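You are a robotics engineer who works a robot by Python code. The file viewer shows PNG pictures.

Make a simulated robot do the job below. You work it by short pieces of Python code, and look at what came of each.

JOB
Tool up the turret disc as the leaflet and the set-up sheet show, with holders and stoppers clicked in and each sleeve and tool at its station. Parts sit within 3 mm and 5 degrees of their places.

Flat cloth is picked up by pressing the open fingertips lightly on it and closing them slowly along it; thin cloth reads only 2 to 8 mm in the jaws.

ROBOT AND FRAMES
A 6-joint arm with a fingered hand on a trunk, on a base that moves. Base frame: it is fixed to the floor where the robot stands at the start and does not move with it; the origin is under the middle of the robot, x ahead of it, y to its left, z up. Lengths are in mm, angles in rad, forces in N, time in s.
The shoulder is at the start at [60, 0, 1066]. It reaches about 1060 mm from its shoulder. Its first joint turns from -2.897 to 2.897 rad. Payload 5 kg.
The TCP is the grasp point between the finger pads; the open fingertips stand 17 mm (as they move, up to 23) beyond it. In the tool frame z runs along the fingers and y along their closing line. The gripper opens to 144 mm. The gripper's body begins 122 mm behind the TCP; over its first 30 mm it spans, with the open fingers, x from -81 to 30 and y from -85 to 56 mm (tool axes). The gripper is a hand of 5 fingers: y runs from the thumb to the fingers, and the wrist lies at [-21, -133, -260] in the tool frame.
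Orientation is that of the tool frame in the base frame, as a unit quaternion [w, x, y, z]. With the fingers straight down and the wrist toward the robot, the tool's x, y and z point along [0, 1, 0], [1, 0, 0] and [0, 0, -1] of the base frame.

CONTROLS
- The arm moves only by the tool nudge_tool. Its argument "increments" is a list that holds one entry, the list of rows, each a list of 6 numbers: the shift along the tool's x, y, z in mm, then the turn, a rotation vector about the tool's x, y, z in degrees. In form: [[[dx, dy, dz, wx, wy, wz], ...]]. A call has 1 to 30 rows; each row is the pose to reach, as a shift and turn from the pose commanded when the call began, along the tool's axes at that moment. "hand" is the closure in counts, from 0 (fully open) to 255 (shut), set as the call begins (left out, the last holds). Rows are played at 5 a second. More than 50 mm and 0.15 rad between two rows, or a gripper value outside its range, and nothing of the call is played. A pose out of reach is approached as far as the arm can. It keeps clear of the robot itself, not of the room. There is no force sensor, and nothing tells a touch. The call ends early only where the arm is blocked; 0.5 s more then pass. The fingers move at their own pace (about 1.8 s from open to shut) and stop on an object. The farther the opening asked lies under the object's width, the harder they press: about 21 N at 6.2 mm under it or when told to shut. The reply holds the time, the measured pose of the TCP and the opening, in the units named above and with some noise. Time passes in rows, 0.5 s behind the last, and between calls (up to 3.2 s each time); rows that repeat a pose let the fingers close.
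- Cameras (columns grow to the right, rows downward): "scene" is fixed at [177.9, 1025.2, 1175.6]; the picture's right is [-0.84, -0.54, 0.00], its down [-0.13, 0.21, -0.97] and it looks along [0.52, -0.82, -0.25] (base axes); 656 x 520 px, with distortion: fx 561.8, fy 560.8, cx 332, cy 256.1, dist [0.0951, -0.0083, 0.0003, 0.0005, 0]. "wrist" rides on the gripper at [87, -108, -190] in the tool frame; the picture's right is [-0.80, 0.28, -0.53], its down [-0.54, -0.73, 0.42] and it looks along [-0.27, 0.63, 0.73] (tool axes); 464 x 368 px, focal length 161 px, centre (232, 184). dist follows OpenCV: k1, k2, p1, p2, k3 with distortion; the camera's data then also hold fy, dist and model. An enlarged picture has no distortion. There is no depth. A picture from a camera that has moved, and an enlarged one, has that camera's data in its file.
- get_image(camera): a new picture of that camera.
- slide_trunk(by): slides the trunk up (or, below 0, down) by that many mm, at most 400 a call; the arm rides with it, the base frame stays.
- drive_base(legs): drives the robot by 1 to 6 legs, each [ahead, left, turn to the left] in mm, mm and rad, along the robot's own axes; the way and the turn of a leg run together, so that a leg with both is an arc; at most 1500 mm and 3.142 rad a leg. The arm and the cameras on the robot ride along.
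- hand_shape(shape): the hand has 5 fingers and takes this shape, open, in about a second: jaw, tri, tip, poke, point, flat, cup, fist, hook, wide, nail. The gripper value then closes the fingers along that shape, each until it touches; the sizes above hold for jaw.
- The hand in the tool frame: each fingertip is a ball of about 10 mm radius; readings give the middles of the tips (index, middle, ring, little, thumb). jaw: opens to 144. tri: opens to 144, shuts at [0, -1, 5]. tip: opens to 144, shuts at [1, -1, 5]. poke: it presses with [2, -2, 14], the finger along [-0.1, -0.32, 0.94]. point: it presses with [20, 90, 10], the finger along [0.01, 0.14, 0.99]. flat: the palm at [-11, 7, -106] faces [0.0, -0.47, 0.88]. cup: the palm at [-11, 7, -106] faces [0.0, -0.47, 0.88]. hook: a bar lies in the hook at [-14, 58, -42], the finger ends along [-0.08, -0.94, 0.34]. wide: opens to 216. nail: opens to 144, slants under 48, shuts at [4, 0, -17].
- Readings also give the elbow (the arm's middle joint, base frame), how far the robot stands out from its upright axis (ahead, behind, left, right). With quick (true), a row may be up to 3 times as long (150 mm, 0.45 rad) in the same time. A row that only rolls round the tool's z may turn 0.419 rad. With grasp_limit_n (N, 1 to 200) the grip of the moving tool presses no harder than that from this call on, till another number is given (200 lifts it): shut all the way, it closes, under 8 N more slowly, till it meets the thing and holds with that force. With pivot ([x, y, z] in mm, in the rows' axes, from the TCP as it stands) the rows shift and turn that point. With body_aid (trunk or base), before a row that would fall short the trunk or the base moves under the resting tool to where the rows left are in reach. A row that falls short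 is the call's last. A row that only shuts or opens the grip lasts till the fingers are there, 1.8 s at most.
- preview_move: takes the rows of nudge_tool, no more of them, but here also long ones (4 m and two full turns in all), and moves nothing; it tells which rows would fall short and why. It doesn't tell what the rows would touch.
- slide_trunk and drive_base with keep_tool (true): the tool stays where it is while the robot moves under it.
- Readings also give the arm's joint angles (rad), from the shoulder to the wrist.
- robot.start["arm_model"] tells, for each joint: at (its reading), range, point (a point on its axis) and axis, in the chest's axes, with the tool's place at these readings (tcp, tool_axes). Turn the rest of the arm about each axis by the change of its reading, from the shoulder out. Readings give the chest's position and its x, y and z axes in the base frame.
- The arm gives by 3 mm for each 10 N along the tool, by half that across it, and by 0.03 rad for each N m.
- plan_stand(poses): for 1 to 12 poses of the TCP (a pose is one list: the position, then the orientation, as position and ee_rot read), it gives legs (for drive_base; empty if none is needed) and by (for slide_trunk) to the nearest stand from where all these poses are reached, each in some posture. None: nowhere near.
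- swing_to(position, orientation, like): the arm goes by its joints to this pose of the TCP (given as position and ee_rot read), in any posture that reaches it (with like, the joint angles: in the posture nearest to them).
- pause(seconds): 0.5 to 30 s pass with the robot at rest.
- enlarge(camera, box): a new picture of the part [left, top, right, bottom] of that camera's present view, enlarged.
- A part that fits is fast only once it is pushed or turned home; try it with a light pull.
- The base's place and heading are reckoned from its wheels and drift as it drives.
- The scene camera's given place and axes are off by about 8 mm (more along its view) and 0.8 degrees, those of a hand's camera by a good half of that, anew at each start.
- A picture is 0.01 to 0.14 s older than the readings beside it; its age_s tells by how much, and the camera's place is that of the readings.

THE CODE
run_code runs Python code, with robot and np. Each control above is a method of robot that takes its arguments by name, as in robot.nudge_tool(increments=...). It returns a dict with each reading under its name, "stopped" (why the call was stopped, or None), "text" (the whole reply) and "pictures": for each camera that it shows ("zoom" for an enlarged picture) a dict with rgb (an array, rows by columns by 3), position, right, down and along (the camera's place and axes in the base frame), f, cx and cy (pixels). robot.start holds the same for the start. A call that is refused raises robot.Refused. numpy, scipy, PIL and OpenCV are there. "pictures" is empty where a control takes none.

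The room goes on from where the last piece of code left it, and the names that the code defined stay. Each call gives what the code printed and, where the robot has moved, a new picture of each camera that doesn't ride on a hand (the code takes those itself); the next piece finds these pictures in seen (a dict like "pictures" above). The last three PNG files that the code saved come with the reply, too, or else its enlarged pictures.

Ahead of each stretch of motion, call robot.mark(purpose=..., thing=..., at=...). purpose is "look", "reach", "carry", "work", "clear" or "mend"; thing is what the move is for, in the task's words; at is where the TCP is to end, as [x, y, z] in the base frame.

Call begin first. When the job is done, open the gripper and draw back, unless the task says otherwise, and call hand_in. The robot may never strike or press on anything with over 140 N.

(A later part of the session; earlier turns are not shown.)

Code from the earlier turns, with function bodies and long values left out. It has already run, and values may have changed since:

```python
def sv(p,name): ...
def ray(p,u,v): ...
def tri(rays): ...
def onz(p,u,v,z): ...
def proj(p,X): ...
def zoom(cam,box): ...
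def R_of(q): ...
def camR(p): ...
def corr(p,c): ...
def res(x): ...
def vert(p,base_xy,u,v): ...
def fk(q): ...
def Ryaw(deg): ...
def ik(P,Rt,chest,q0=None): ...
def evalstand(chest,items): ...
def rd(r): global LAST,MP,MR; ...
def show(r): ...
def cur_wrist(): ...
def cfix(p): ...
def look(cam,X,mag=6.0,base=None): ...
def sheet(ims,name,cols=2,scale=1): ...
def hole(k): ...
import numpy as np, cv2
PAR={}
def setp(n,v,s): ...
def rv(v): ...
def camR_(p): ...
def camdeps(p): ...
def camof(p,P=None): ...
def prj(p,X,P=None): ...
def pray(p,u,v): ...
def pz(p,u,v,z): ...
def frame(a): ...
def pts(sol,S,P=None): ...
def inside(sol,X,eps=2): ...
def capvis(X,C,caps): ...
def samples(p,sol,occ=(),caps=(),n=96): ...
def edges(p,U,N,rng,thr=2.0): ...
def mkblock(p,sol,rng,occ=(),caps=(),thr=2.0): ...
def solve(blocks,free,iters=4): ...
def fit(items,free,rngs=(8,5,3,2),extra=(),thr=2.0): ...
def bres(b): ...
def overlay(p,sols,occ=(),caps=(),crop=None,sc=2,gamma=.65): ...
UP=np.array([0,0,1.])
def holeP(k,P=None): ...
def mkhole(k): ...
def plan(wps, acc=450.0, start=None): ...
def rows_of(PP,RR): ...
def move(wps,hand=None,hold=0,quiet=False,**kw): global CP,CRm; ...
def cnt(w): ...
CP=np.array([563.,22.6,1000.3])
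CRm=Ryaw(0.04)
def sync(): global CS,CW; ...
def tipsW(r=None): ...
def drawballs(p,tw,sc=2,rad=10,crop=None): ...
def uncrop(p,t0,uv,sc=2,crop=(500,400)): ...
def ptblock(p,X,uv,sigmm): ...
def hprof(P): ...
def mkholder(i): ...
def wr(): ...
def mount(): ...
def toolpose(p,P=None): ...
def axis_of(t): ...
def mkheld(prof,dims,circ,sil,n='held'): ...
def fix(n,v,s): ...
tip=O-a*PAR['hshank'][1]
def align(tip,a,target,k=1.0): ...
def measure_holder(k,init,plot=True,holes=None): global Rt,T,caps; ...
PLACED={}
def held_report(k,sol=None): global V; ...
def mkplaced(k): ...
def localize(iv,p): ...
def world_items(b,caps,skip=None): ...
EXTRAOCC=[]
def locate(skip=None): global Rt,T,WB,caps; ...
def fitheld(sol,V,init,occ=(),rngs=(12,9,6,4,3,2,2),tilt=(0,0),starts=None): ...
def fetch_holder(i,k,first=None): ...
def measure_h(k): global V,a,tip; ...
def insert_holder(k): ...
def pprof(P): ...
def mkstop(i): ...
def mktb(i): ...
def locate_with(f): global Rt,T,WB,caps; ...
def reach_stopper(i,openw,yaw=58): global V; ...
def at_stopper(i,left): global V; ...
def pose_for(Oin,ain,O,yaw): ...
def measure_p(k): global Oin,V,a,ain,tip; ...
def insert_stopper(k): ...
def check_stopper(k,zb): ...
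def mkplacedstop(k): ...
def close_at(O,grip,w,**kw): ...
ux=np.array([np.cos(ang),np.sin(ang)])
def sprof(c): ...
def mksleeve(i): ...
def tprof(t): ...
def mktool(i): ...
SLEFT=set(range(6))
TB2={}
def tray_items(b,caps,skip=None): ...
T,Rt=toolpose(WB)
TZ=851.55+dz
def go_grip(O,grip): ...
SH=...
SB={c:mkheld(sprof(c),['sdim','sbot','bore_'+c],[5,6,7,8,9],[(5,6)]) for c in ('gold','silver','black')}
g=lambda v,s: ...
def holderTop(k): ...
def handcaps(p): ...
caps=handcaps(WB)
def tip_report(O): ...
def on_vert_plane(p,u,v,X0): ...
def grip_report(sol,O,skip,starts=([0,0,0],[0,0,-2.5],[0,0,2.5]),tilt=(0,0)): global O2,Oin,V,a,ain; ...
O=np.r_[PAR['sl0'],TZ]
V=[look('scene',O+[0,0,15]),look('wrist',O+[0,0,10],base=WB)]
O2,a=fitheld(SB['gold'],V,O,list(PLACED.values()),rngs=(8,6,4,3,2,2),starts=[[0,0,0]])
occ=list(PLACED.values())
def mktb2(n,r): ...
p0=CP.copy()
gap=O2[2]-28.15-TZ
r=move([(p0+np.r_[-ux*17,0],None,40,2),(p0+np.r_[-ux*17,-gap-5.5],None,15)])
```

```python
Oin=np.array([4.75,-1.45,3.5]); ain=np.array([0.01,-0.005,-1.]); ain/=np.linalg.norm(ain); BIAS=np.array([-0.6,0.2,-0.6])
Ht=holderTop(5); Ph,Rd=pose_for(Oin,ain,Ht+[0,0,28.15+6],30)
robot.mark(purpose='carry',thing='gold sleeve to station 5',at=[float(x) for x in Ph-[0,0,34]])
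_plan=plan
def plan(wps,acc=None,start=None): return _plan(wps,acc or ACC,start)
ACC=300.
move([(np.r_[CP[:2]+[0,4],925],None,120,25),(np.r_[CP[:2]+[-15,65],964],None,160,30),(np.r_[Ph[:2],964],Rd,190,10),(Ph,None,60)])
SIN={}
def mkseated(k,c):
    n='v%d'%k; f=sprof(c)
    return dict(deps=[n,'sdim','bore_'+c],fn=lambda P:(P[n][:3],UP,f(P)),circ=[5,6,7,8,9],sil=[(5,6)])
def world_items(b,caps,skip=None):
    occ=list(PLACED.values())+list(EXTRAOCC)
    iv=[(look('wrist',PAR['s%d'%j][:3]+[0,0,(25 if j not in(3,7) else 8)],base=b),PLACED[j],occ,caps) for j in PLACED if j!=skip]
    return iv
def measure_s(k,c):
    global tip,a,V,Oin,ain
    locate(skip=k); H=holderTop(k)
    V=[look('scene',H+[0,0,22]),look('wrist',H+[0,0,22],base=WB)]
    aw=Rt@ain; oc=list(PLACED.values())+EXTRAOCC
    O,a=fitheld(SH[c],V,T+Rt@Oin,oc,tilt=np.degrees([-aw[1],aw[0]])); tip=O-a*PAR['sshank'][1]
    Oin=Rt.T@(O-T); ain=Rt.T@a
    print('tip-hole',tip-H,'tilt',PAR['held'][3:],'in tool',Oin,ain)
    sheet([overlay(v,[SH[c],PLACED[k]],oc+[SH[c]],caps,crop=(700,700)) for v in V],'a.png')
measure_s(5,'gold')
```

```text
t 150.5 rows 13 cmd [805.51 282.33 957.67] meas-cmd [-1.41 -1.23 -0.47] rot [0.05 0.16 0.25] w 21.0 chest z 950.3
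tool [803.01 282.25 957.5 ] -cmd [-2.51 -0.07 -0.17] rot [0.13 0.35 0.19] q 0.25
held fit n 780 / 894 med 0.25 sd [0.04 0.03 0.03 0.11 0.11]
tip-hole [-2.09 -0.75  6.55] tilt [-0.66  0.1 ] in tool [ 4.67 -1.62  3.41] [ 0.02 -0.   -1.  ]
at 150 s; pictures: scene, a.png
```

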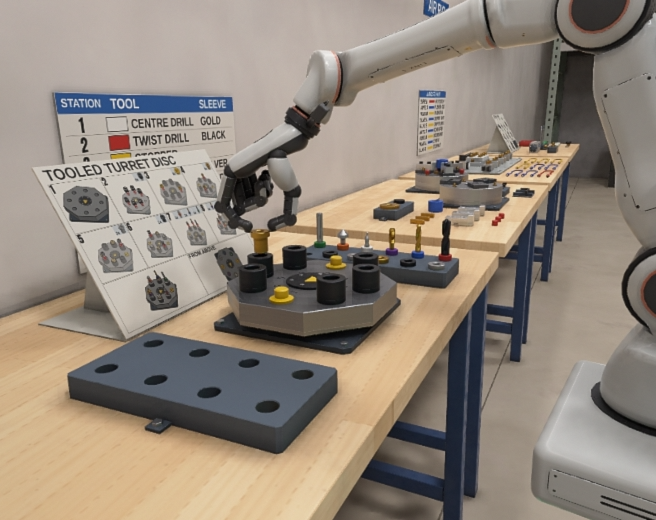

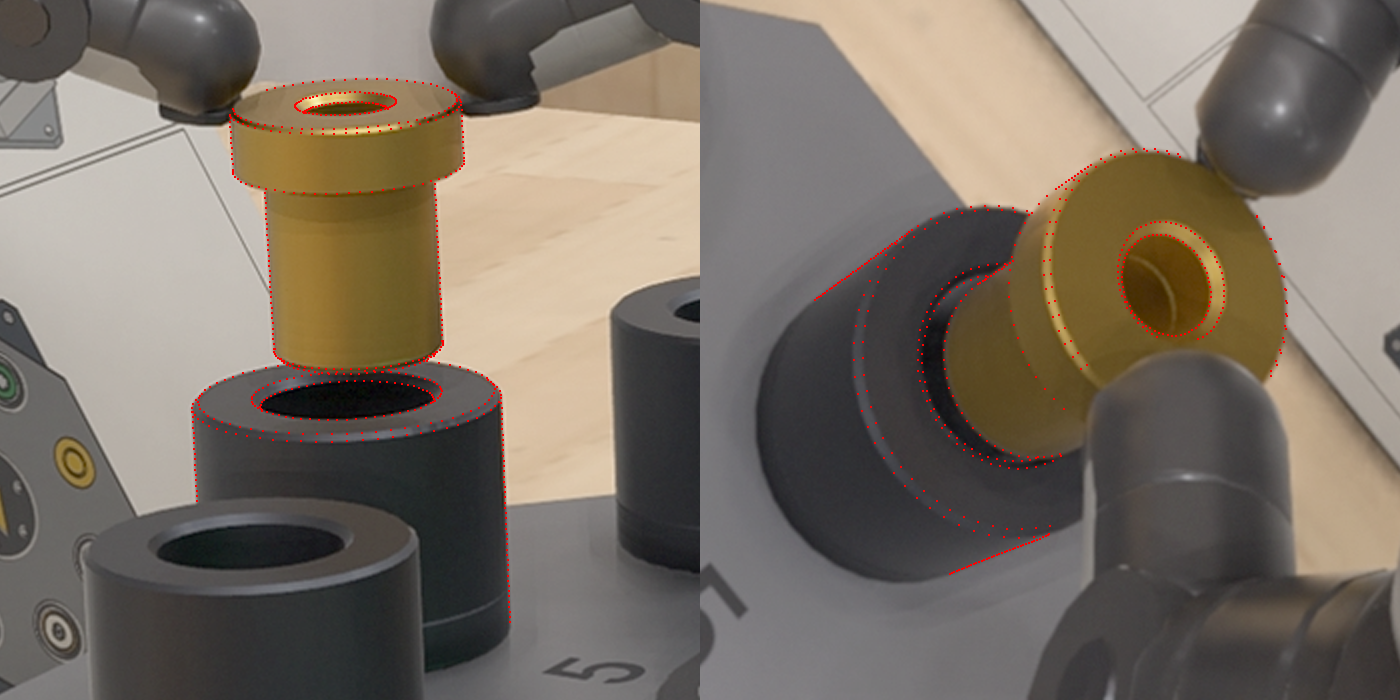

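```python
BMEAN=np.array([-0.8,0.2,-0.5])
def align(tip,a,target,reg=0.5):
    ax=np.cross(a,UP); Rf=rv(ax); b=(T-CP)*(1-reg)+BMEAN*reg
    return target+Rf@(T-tip)-b,Rf@CRm
def insert_s(k,c):
    global V
    L=PAR['sshank'][1]; H=holderTop(k); P1,R1=align(tip,a,H+[0,0,3.5]); Pf=P1-[0,0,3.5+L]
    move([(P1,R1,20,1),(P1-[0,0,8],None,15),(Pf+[0,0,3],None,40),(Pf-[0,0,1.0],None,20)])
    locate(skip=None); oc=list(PLACED.values())+EXTRAOCC
    V=[look('scene',H+[0,0,8]),look('wrist',H+[0,0,8],base=WB)]
    O,a_=fitheld(SB[c],V,H,oc,rngs=(8,6,4,3,2,2),starts=[[0,0,0],[0,0,2]])
    print('part-seat',O-H,'tilt',PAR['held'][3:],'in tool',Rt.T@(O-T))
    sheet([overlay(v,[SB[c]],oc,caps,crop=(640,560)) for v in V],'b.png')
    ok=np.abs(O-H).max()<0.9
    if ok: setp('v%d'%k,np.r_[O[:2],H[2]],.3); SIN[k]=mkseated(k,c); EXTRAOCC.append(SIN[k])
    print('OK' if ok else 'CHECK'); return ok
insert_s(5,'gold')
```

```text
t 152.4 rows 8 cmd [806.7  282.58 922.1 ] meas-cmd [-0.2  -1.28 -0.5 ] rot [-0.35  0.24 -0.26] w 20.9 chest z 950.3
tool [806.68 282.03 922.23] -cmd [-0.02 -0.55  0.12] rot [-0.29  0.16 -0.28] q 0.25
held fit n 561 / 658 med 0.23 sd [0.06 0.04 0.04 0.19 0.19]
part-seat [ 0.25 -0.33  0.28] tilt [ 0.98 -0.25] in tool [ 5.63 -2.72  2.57]
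OK
at 152 s; pictures: scene, b.png
```

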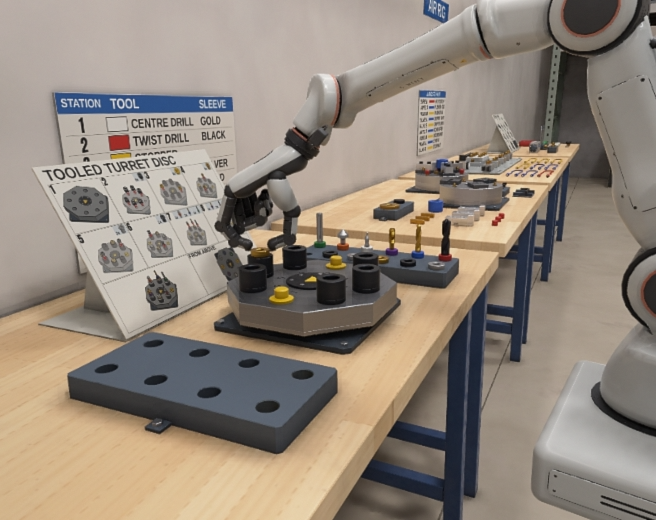

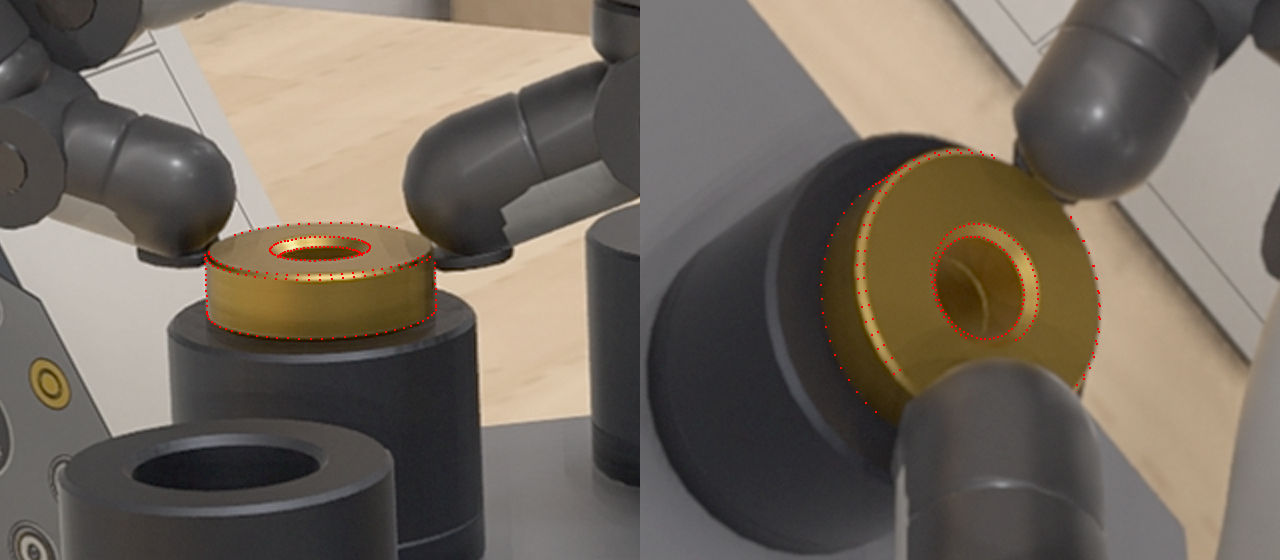

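```python
ACC=450.
GRIPN=np.array([4.2,-1.0,0.2]); AN=np.array([0,0.008,-1.]); AN/=np.linalg.norm(AN)
def reach_sleeve(i,yaw,what):
    global O,BIAS,V
    O=np.r_[PAR['sl%d'%i],TZ]; BIAS=BMEAN.copy(); Pg,Rp=pose_for(GRIPN,AN,O,yaw)
    robot.mark(purpose='clear',thing='sleeve just seated',at=[float(x) for x in np.r_[CP[:2],950]])
    move([],hand=cnt(41),quiet=True); print('w',LAST['gripper_width'])
    robot.mark(purpose='reach',thing=what,at=[float(x) for x in Pg])
    d=CP[:2]-Pg[:2]; d/=np.linalg.norm(d)
    move([(np.r_[CP[:2],952],None,120,16),(np.r_[Pg[:2]+d*70,945],Rp,230,30),(np.r_[Pg[:2],925],None,180,25),(Pg+[0,0,13],None,90)])
    locate_with(tray_items); print('O in tool',Rt.T@(O-T))
    BIAS=(T-CP)*0.6+BMEAN*0.4; Pg,Rp=pose_for(GRIPN,AN,O,yaw)
    move([(np.r_[Pg[:2],CP[2]-5],None,30,2),(Pg,None,25)])
    locate_with(tray_items); tip_report(O)
    V=[look('scene',O+[0,0,30]),look('wrist',O+[0,0,10],base=WB)]
    sheet([g(V[0]['rgb'],1.3),g(V[1]['rgb'],1.8)],'a.png')
reach_sleeve(3,50,'second gold sleeve')
```

```text
w 40.7
t 158.2 rows 14 cmd [707.48   4.36 866.04] meas-cmd [ 0.32  0.44 -1.04] rot [-0.03  0.18  0.01] w 40.8 chest z 949.2
tool [706.91   4.11 865.52] -cmd [-0.57 -0.25 -0.52] rot [-0.09  0.18 -0.  ] q 0.45
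O in tool [ 4.65 -0.86 13.19]
t 159.1 rows 3 cmd [707.35   4.63 853.05] meas-cmd [ 0.25 -0.23  0.95] rot [-0.03  0.18  0.01] w 40.8 chest z 949.2
tool [707.     4.63 854.04] -cmd [-0.34 -0.    0.99] rot [-0.05  0.17 -0.  ] q 0.46
h 17.4 r 32.5; h 19.2 r 30.8; O in tool [ 4.4  -1.27  1.71]
at 159 s; pictures: scene, a.png
```

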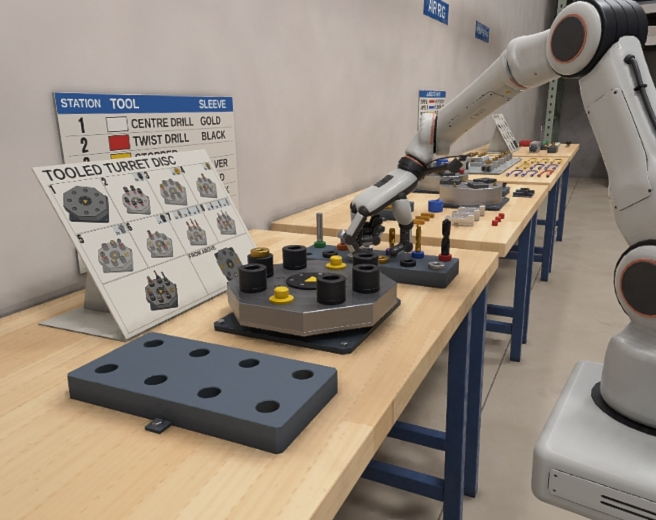

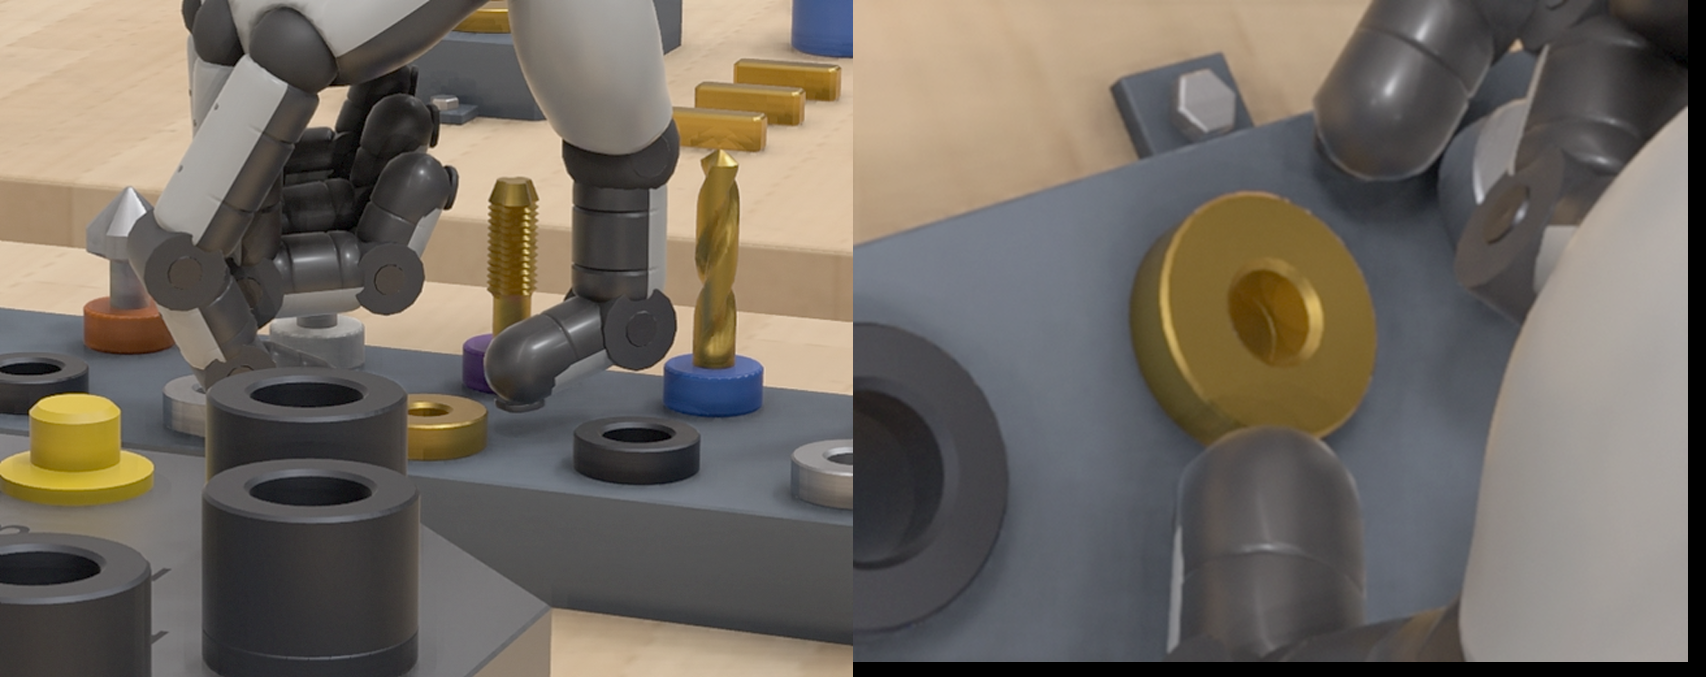

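```python
def pinch_sleeve(i,c,what,dest):
    dz=(Rt.T@(O-T))[2]-GRIPN[2]
    if dz>0.7: move([(CP-[0,0,dz],None,15)],hand=cnt(13),grasp_limit_n=18,hold=4)
    else: move([],hand=cnt(13),grasp_limit_n=18)
    show(LAST)
    grip_report(SB[c],O,('s',i),starts=([0,0,0],)); print()
    # the pinch's free centre goes over the bore's axis during the lift
    sh=(O-O2)[:2]
    robot.mark(purpose='carry',thing='%s to station %d'%(what,dest),at=[float(x) for x in holderTop(dest)+[0,0,3]])
    r=move([(CP+np.r_[sh,3],None,20,1),(CP+np.r_[sh,24],None,40)]); show(r)
    grip_report(SB[c],O+[0,0,21],('s',i))
move([(CP-[0,0,1.5],None,15)],quiet=True); T=T-[0,0,1.5]
pinch_sleeve(3,'gold','gold sleeve',1)
```

```text
t 160.9 rows 1 cmd [707.35   4.63 851.55] meas-cmd [ 0.45 -1.03  1.75] rot [-0.03  0.18  0.01] w 24.3 chest z 949.2
t 160.9 stop None pos [707.8, 3.6, 853.3] rot [0.0, 0.342, 0.94, 0.003] w 24.3 tips [3.4, 20.8, -16.0] [-11.8, -4.6, -70.8] [2.7, -27.0, -17.6] q [0.6, 0.415, 0.0, 1.609, 0.332, 1.368, -2.175] chest [112.4, 207.0, 949.2]
tool [707.11   4.42 852.46] -cmd [-0.24 -0.21  0.91] rot [-0.11  0.13 -0.02] q 0.46
held fit n 505 / 606 med 0.28 sd [0.06 0.05 0.05 0.27 0.23]
O [702.17   6.07 852.3 ] moved [-0.66 -0.42 -0.03] tilt [-0.04 -0.28] in tool [ 4.84 -1.91  0.16] [ 0.  0. -1.]
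h 16.2 r 22.7; h 17.7 r 25.2; 
t 162.2 rows 4 cmd [708.     5.05 875.55] meas-cmd [ 0.2  -0.75  0.75] rot [-0.03  0.18  0.01] w 21.1 chest z 949.1
t 162.2 stop None pos [708.2, 4.3, 876.3] rot [0.0, 0.342, 0.94, 0.003] w 21.1 tips [3.7, 20.7, -15.2] [-11.9, -5.5, -77.9] [3.1, -26.5, -16.6] q [0.602, 0.391, 0.0, 1.585, 0.302, 1.415, -2.157] chest [112.5, 206.9, 949.1]
tool [706.54   4.16 876.54] -cmd [-1.47 -0.89  1.  ] rot [-0.11  0.13 -0.02] q 0.44
held fit n 554 / 664 med 0.24 sd [0.05 0.05 0.04 0.22 0.22]
O [701.41   6.13 872.56] moved [-1.42 -0.37 -0.77] tilt [-1.13 -3.15] in tool [ 5.19 -1.81  3.98] [ 0.06 -0.02 -1.  ]
h 18.7 r 22.9; h 20.8 r 24.6;
at 162 s; pictures: scene, a.png
```

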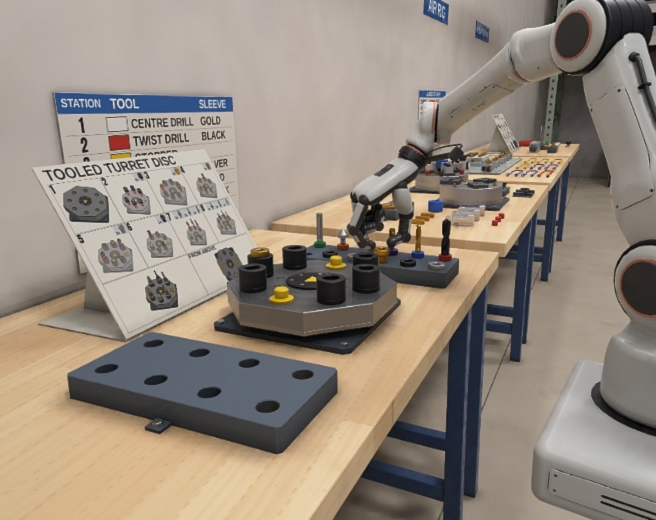

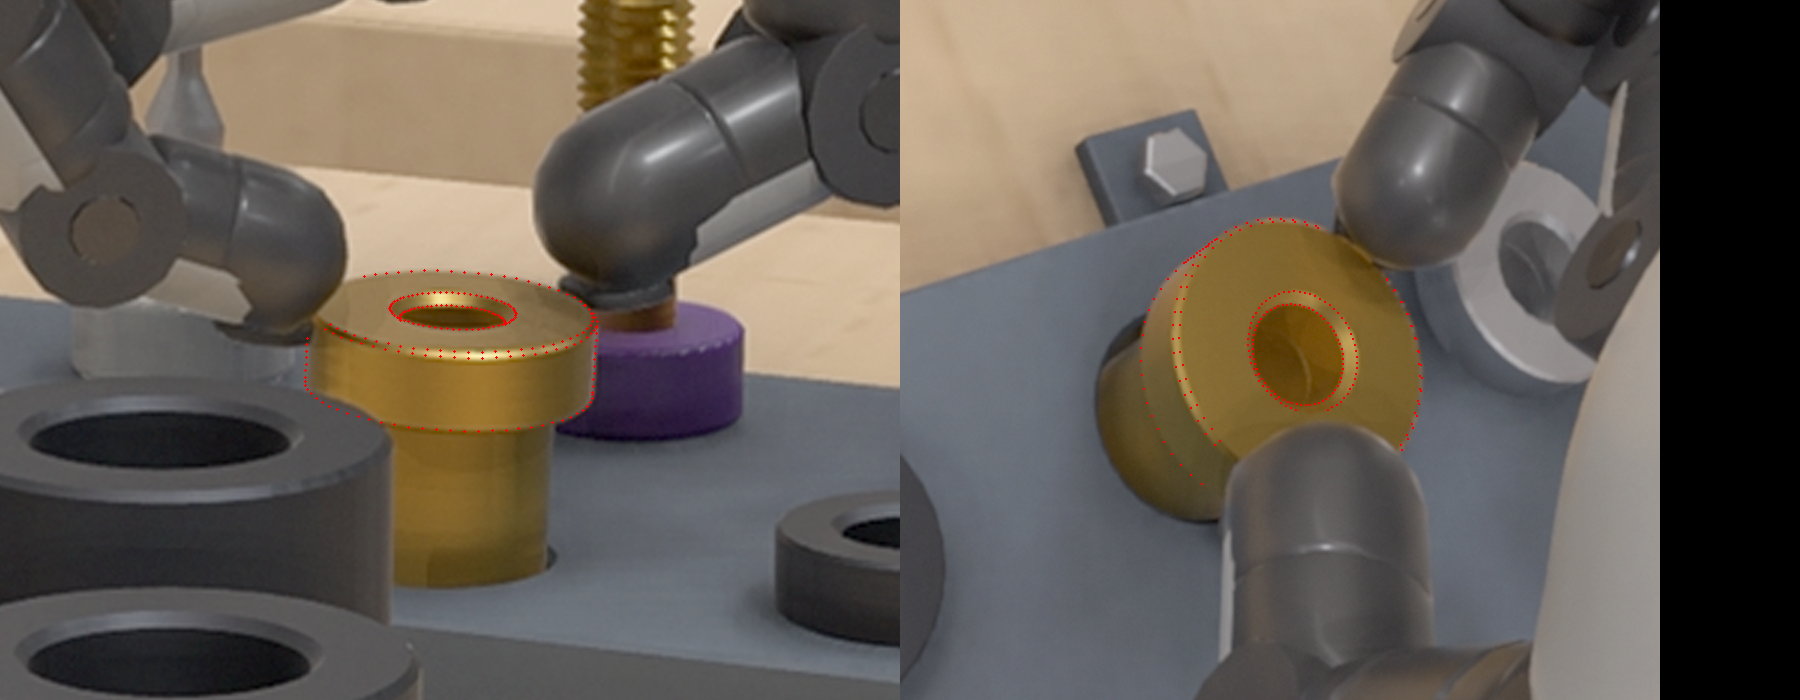

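```python
def carry_sleeve(i,c,k,yaw,via=None):
    global ACC,BIAS,Oin,ain
    pc=O2+9*a; sh=(O-pc)[:2]; up=TZ+28.15+8-O2[2]
    Oin=Rt.T@(pc-T)+[0,0,9]; ain=np.array([0.01,-0.005,-1.]); ain/=np.linalg.norm(ain); BIAS=BMEAN.copy()
    Ph,Rd=pose_for(Oin,ain,holderTop(k)+[0,0,28.15+6],yaw); d=Ph[:2]-CP[:2]; d/=np.linalg.norm(d); p0=CP+np.r_[sh,0]
    zc=964 if via is None else via
    ACC=300.
    move([(p0+[0,0,1.5],None,12,0.7),(p0+[0,0,up],None,35),(np.r_[p0[:2],925],None,120,25),(np.r_[p0[:2]+d*55,zc],None,160,30),(np.r_[Ph[:2],zc],Rd,190,10),(Ph,None,60)])
    ACC=450.
    SLEFT.discard(i); TB2['sl%d'%i]=mktb2('sl%d'%i,13.4)
    measure_s(k,c)
carry_sleeve(3,'gold',1,30)
```

```text
t 166.2 rows 15 cmd [604.   256.61 958.06] meas-cmd [ 0.4  -0.01  0.54] rot [-0.05  0.22 -0.16] w 20.1 chest z 950.2
tool [602.33 257.15 958.21] -cmd [-1.66  0.55  0.15] rot [-0.02  0.2  -0.17] q 0.37
held fit n 714 / 902 med 0.28 sd [0.03 0.03 0.03 0.11 0.11]
tip-hole [ 0.34 -1.51  6.3 ] tilt [-2.89 -1.81] in tool [ 5.13 -1.89  4.4 ] [ 0.07 -0.01 -1.  ]
at 166 s; pictures: scene, a.png
```

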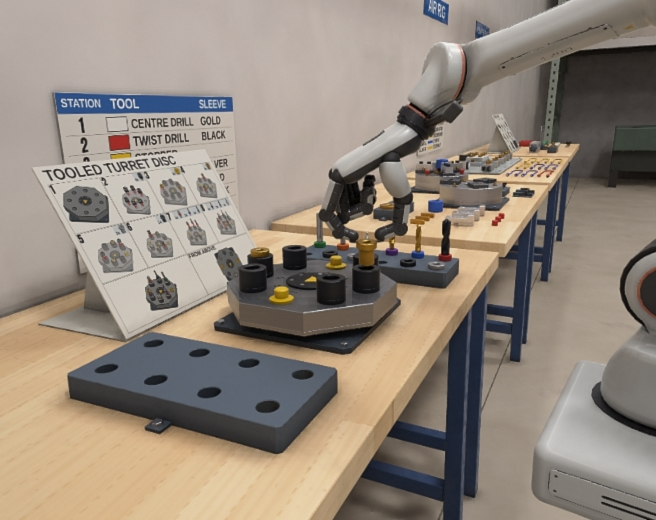

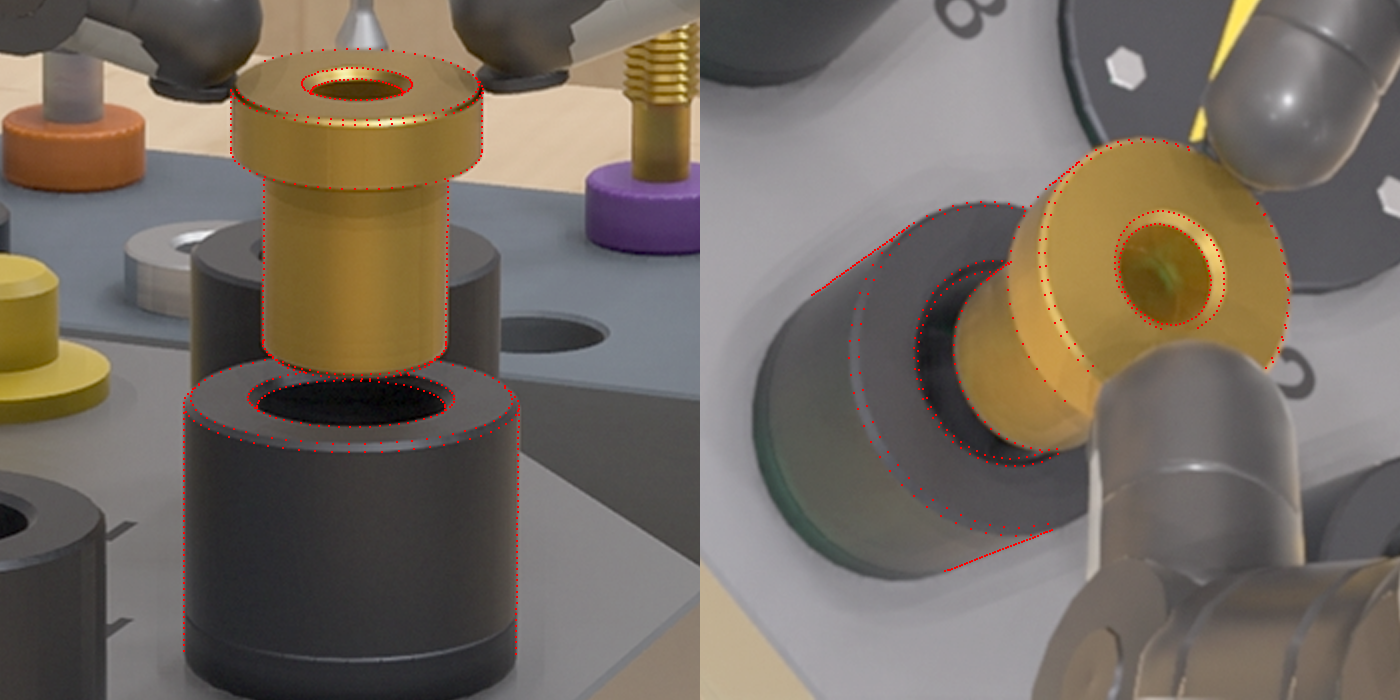

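```python
insert_s(1,'gold')
```

```text
t 168.9 rows 12 cmd [604.24 256.66 922.66] meas-cmd [ 0.96 -0.16  1.44] rot [-0.22  0.15 -0.16] w 20.4 chest z 950.2
tool [603.79 256.46 923.67] -cmd [-0.46 -0.2   1.01] rot [-0.21  0.22 -0.12] q 0.37
held fit n 629 / 705 med 0.25 sd [0.05 0.04 0.03 0.16 0.17]
part-seat [ 0.42 -0.25  0.33] tilt [0.65 0.48] in tool [ 5.61 -2.04  4.28]
OK
at 169 s; pictures: scene, b.png
```

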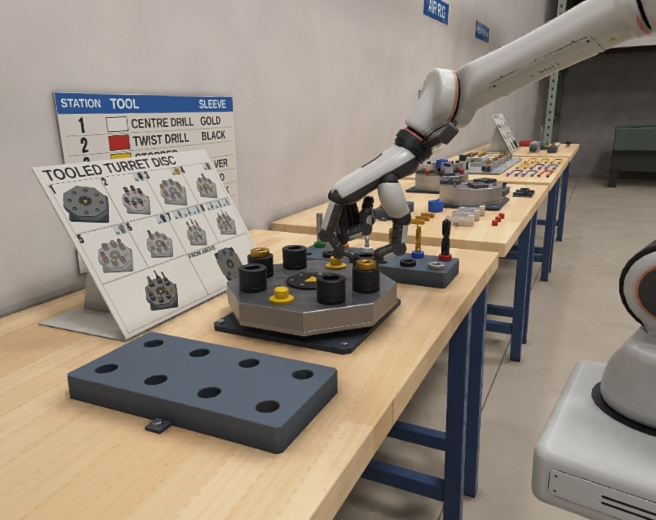

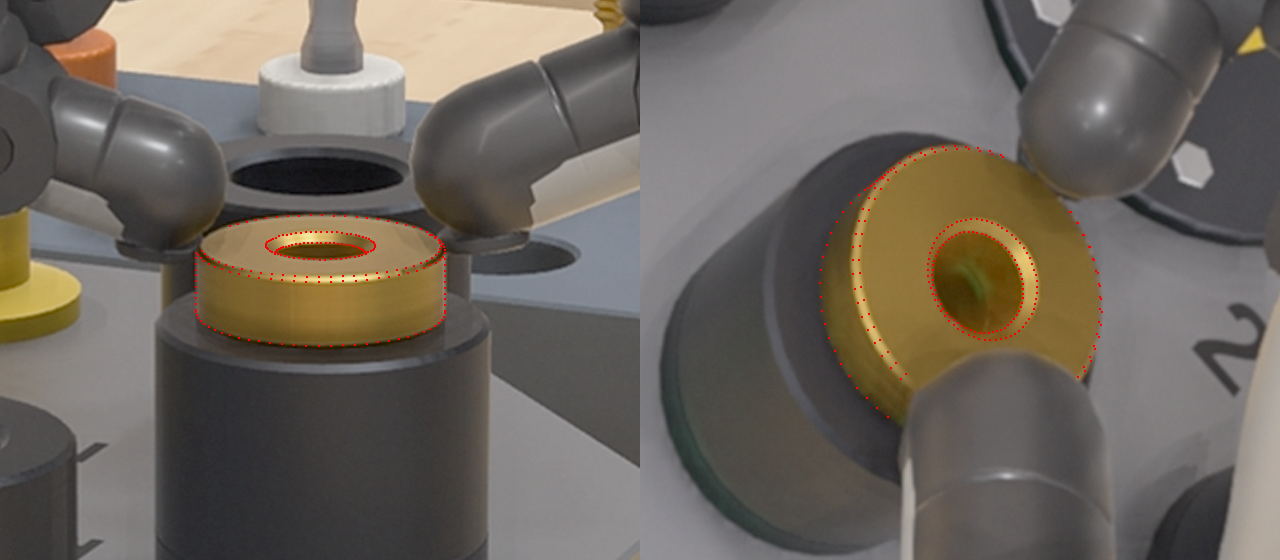

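```python
GRIPN=np.array([4.8,-1.5,0.6])
def reach_sleeve(i,yaw,what,zt=952):
    global O,BIAS,V
    O=np.r_[PAR['sl%d'%i],TZ]; BIAS=BMEAN.copy(); Pg,Rp=pose_for(GRIPN,AN,O,yaw)
    robot.mark(purpose='clear',thing='sleeve just seated',at=[float(x) for x in np.r_[CP[:2],950]])
    move([],hand=cnt(41),quiet=True)
    robot.mark(purpose='reach',thing=what,at=[float(x) for x in Pg])
    d=CP[:2]-Pg[:2]; d/=np.linalg.norm(d)
    move([(np.r_[CP[:2],zt],None,120,16),(np.r_[Pg[:2]+d*70,945],Rp,230,30),(np.r_[Pg[:2],925],None,180,25),(Pg+[0,0,13],None,90)])
    locate_with(tray_items); print('O in tool',Rt.T@(O-T))
    BIAS=np.r_[((T-CP)*0.7+BMEAN*0.3)[:2],(T-CP)[2]*0.3+0.8]; Pg,Rp=pose_for(GRIPN,AN,O,yaw)
    move([(np.r_[Pg[:2],CP[2]-5],None,30,2),(Pg,None,25)])
    locate_with(tray_items); tip_report(O)
FS=11
def pinch_sleeve(i,c,what,dest):
    dz=(Rt.T@(O-T))[2]-GRIPN[2]
    if dz>1.0: move([(CP-[0,0,dz],None,15)],quiet=True)
    move([],hand=cnt(13),grasp_limit_n=FS); show(LAST)
    grip_report(SB[c],O,('s',i),starts=([0,0,0],)); print()
    sh=(O-O2)[:2]*1.5
    robot.mark(purpose='carry',thing='%s to station %d'%(what,dest),at=[float(x) for x in holderTop(dest)+[0,0,3]])
    r=move([(CP+np.r_[sh,3],None,20,1),(CP+np.r_[sh,24],None,40)]); show(r)
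    grip_report(SB[c],O+[0,0,21.5],('s',i))
reach_sleeve(2,50,'silver sleeve'); pinch_sleeve(2,'silver','silver sleeve',4)
```

```text
t 174.0 rows 14 cmd [767.85  11.76 866.44] meas-cmd [ 0.25  1.04 -0.44] rot [-0.14  0.22 -0.24] w 40.8 chest z 950.3
tool [767.49  11.96 865.55] -cmd [-0.36  0.2  -0.9 ] rot [-0.07  0.17 -0.36] q 0.43
O in tool [ 5.11 -1.88 13.21]
t 174.9 rows 3 cmd [767.55  11.76 852.41] meas-cmd [-0.15 -0.76 -0.81] rot [-0.14  0.22 -0.24] w 40.8 chest z 950.3
tool [766.24  11.58 851.72] -cmd [-1.3  -0.18 -0.69] rot [-0.09  0.18 -0.33] q 0.45
h 15.1 r 31.7; h 17.6 r 31.4; O in tool [ 4.42 -0.71 -0.6 ]
t 176.0 rows 1 cmd [767.55  11.76 852.41] meas-cmd [-1.15 -0.16  0.49] rot [-0.17  0.11 -0.24] w 25.0 chest z 950.3
t 176.0 stop None pos [766.4, 11.6, 852.9] rot [0.001, 0.344, 0.939, 0.002] w 25.0 tips [4.4, 20.7, -15.8] [-12.9, -4.7, -73.0] [2.5, -26.5, -17.7] q [0.536, 0.538, 0.0, 1.424, 0.319, 1.374, -2.079] chest [113.1, 207.2, 950.3]
tool [766.48  11.98 852.52] -cmd [-1.07  0.22  0.11] rot [-0.11  0.14 -0.36] q 0.46
held fit n 369 / 478 med 0.34 sd [0.08 0.06 0.07 0.34 0.26]
O [761.67  13.62 852.42] moved [-0.74 -0.28  0.09] tilt [ 0.11 -0.16] in tool [ 4.72 -1.87  0.09] [ 0.  0. -1.]
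h 15.9 r 22.5; h 17.7 r 24.8; 
t 177.3 rows 4 cmd [768.66  12.18 876.41] meas-cmd [ 0.64 -0.18 -0.21] rot [-0.17  0.11 -0.24] w 21.4 chest z 950.2
t 177.3 stop None pos [769.3, 12.0, 876.2] rot [0.001, 0.344, 0.939, 0.002] w 21.4 tips [3.3, 19.7, -14.8] [-11.7, -3.7, -80.3] [3.1, -25.5, -17.0] q [0.534, 0.522, 0.0, 1.388, 0.288, 1.422, -2.059] chest [113.2, 207.1, 950.2]
tool [767.74  11.56 876.23] -cmd [-0.92 -0.63 -0.18] rot [-0.11  0.11 -0.35] q 0.43
held fit n 572 / 630 med 0.22 sd [0.05 0.05 0.04 0.22 0.21]
O [762.42  13.58 873.82] moved [ 0.   -0.32 -0.01] tilt [-1.08 -0.63] in tool [ 5.37 -1.92  2.4 ] [ 0.02  0.01 -1.  ]
h 17.4 r 21.5; h 19.1 r 24.0;
at 177 s; pictures: scene, a.png
```

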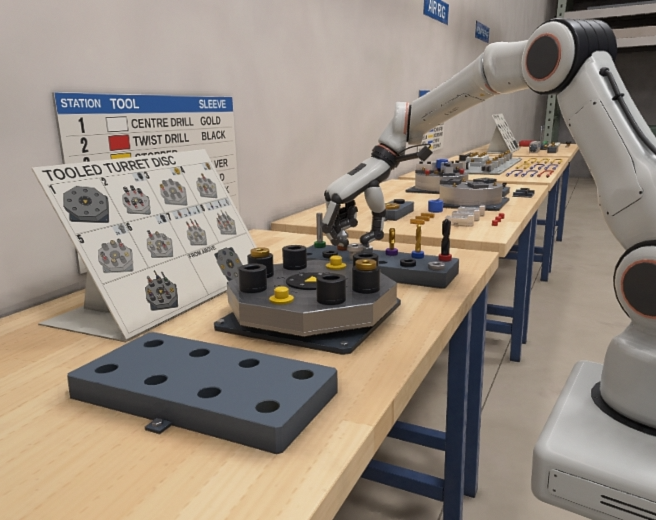

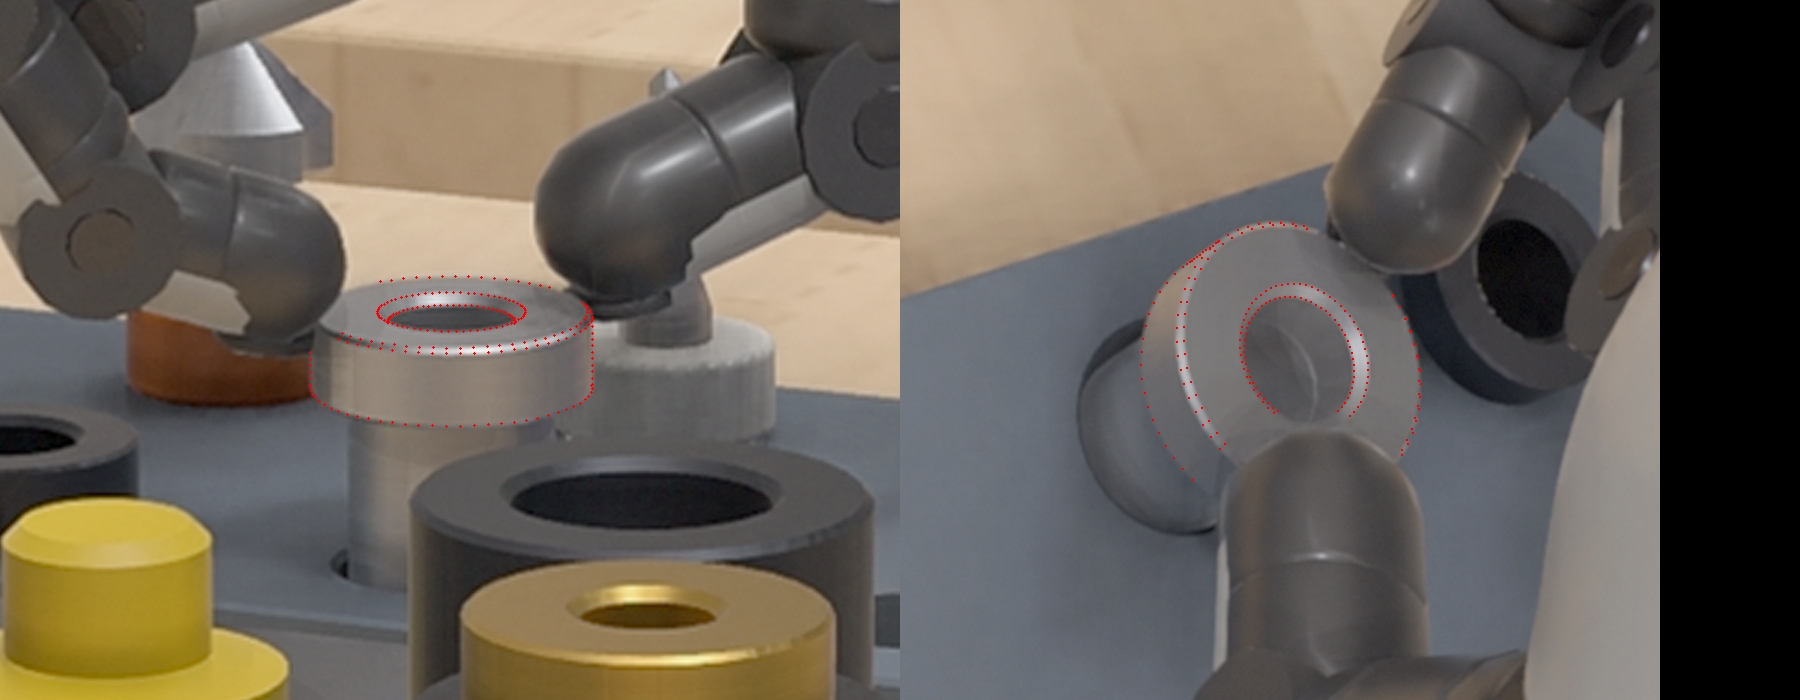

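```python
carry_sleeve(2,'silver',4,30,via=962)
```

```text
t 180.8 rows 13 cmd [785.64 206.49 956.47] meas-cmd [ 1.36  0.01 -0.77] rot [0.21 0.2  0.1 ] w 21.5 chest z 949.2
tool [784.92 206.99 955.84] -cmd [-0.71  0.5  -0.63] rot [ 0.19  0.19 -0.05] q 0.26
held fit n 742 / 853 med 0.22 sd [0.04 0.03 0.03 0.11 0.11]
tip-hole [ 0.01 -1.05  5.63] tilt [-2.08  0.42] in tool [ 5.2  -1.86  2.69] [ 0.04  0.02 -1.  ]
at 181 s; pictures: scene, a.png
```

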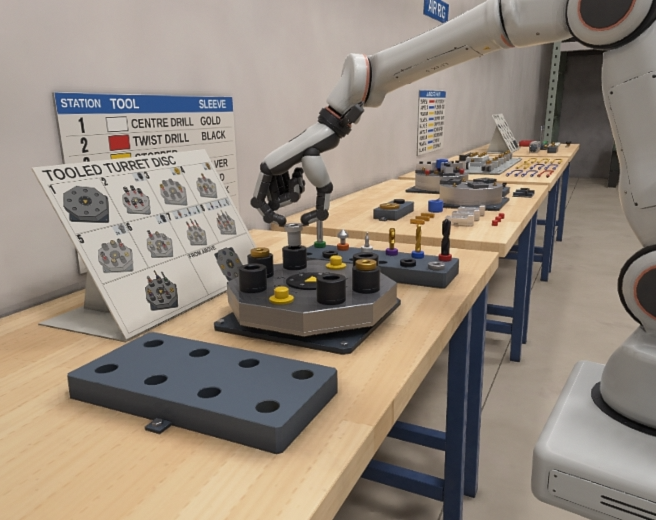

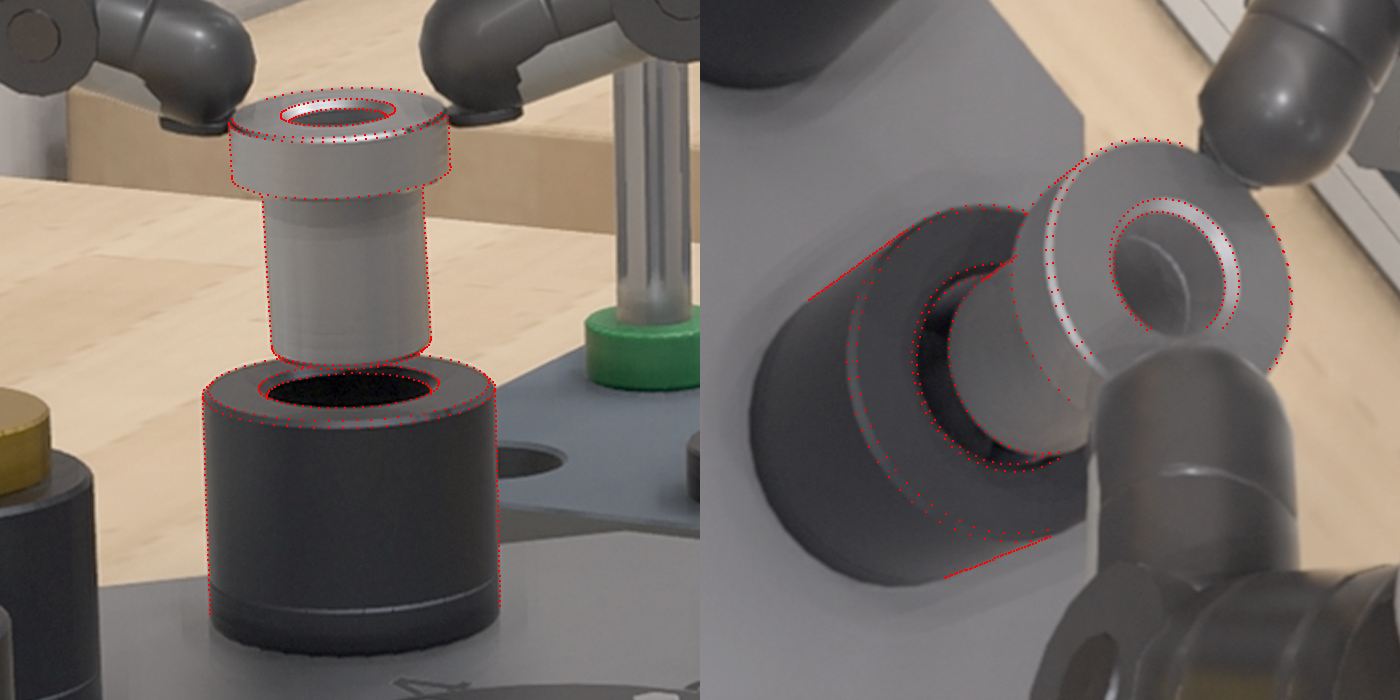

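```python
if insert_s(4,'silver'):
    reach_sleeve(5,50,'second silver sleeve'); pinch_sleeve(5,'silver','silver sleeve',8)
```

```text
t 183.6 rows 10 cmd [785.45 206.57 921.54] meas-cmd [ 0.85 -1.47  1.36] rot [-0.26  0.22 -0.01] w 21.8 chest z 949.2
tool [784.88 206.57 922.01] -cmd [-0.56 -0.    0.47] rot [-0.22  0.08  0.01] q 0.26
held fit n 539 / 634 med 0.19 sd [0.05 0.04 0.04 0.18 0.19]
part-seat [ 0.08 -0.28  0.13] tilt [0.1  0.07] in tool [ 5.34 -1.9   2.56]
OK
t 188.6 rows 14 cmd [589.1  -10.34 866.44] meas-cmd [-2.1  -0.66 -0.74] rot [ 0.08  0.14 -0.13] w 40.7 chest z 950.0
tool [586.26 -11.42 865.03] -cmd [-2.84 -1.09 -1.41] rot [-0.1   0.11 -0.24] q 0.49
O in tool [ 4.06  0.71 12.71]
t 190.0 rows 3 cmd [590.53  -9.43 852.56] meas-cmd [-0.03 -0.57 -0.36] rot [-0.07  0.07 -0.13] w 40.7 chest z 950.0
tool [588.52 -10.54 851.91] -cmd [-2.01 -1.1  -0.65] rot [-0.08  0.08 -0.23] q 0.48
h 16.4 r 32.8; h 15.9 r 30.6; O in tool [ 5.22 -1.35 -0.43]
t 191.1 rows 1 cmd [590.53  -9.43 852.56] meas-cmd [ 0.07 -0.77  0.14] rot [0.04 0.03 0.01] w 26.9 chest z 950.0
t 191.1 stop None pos [590.6, -10.2, 852.7] rot [0.001, 0.342, 0.94, 0.004] w 26.9 tips [4.5, 20.8, -17.3] [-12.0, -5.4, -72.8] [2.5, -25.9, -18.3] q [0.766, 0.201, 0.0, 1.908, 0.309, 1.408, -2.365] chest [113.5, 207.0, 950.0]
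tool [588.48 -10.34 852.73] -cmd [-2.05 -0.91  0.17] rot [-0.2  -0.01 -0.26] q 0.53
held fit n 537 / 622 med 0.29 sd [0.05 0.05 0.04 0.22 0.21]
O [583.81  -8.11 852.39] moved [0.15 0.09 0.06] tilt [ 0.05 -0.4 ] in tool [ 5.01 -1.32  0.32] [ 0.  0. -1.]
h 17.6 r 22.1; h 18.6 r 24.7; 
t 192.4 rows 4 cmd [590.31  -9.56 876.56] meas-cmd [ 0.89 -0.54  0.44] rot [-0.14  0.22 -0.24] w 22.7 chest z 949.9
t 192.4 stop None pos [591.2, -10.1, 877.0] rot [0.0, 0.344, 0.939, 0.002] w 22.7 tips [3.7, 21.1, -14.7] [-12.8, -2.9, -83.5] [3.2, -25.7, -17.5] q [0.764, 0.173, 0.0, 1.878, 0.276, 1.459, -2.344] chest [113.6, 207.1, 949.9]
tool [588.96  -9.76 876.54] -cmd [-1.34 -0.2  -0.02] rot [-0.12  0.1  -0.22] q 0.51
held fit n 568 / 638 med 0.24 sd [0.05 0.05 0.04 0.2  0.2 ]
O [584.25  -6.94 874.22] moved [0.59 1.26 0.39] tilt [-0.59 -0.33] in tool [ 5.42 -0.9   2.32] [ 0.01  0.01 -1.  ]
h 17.2 r 21.9; h 19.6 r 25.1;
at 192 s; pictures: scene, b.png, a.png
```

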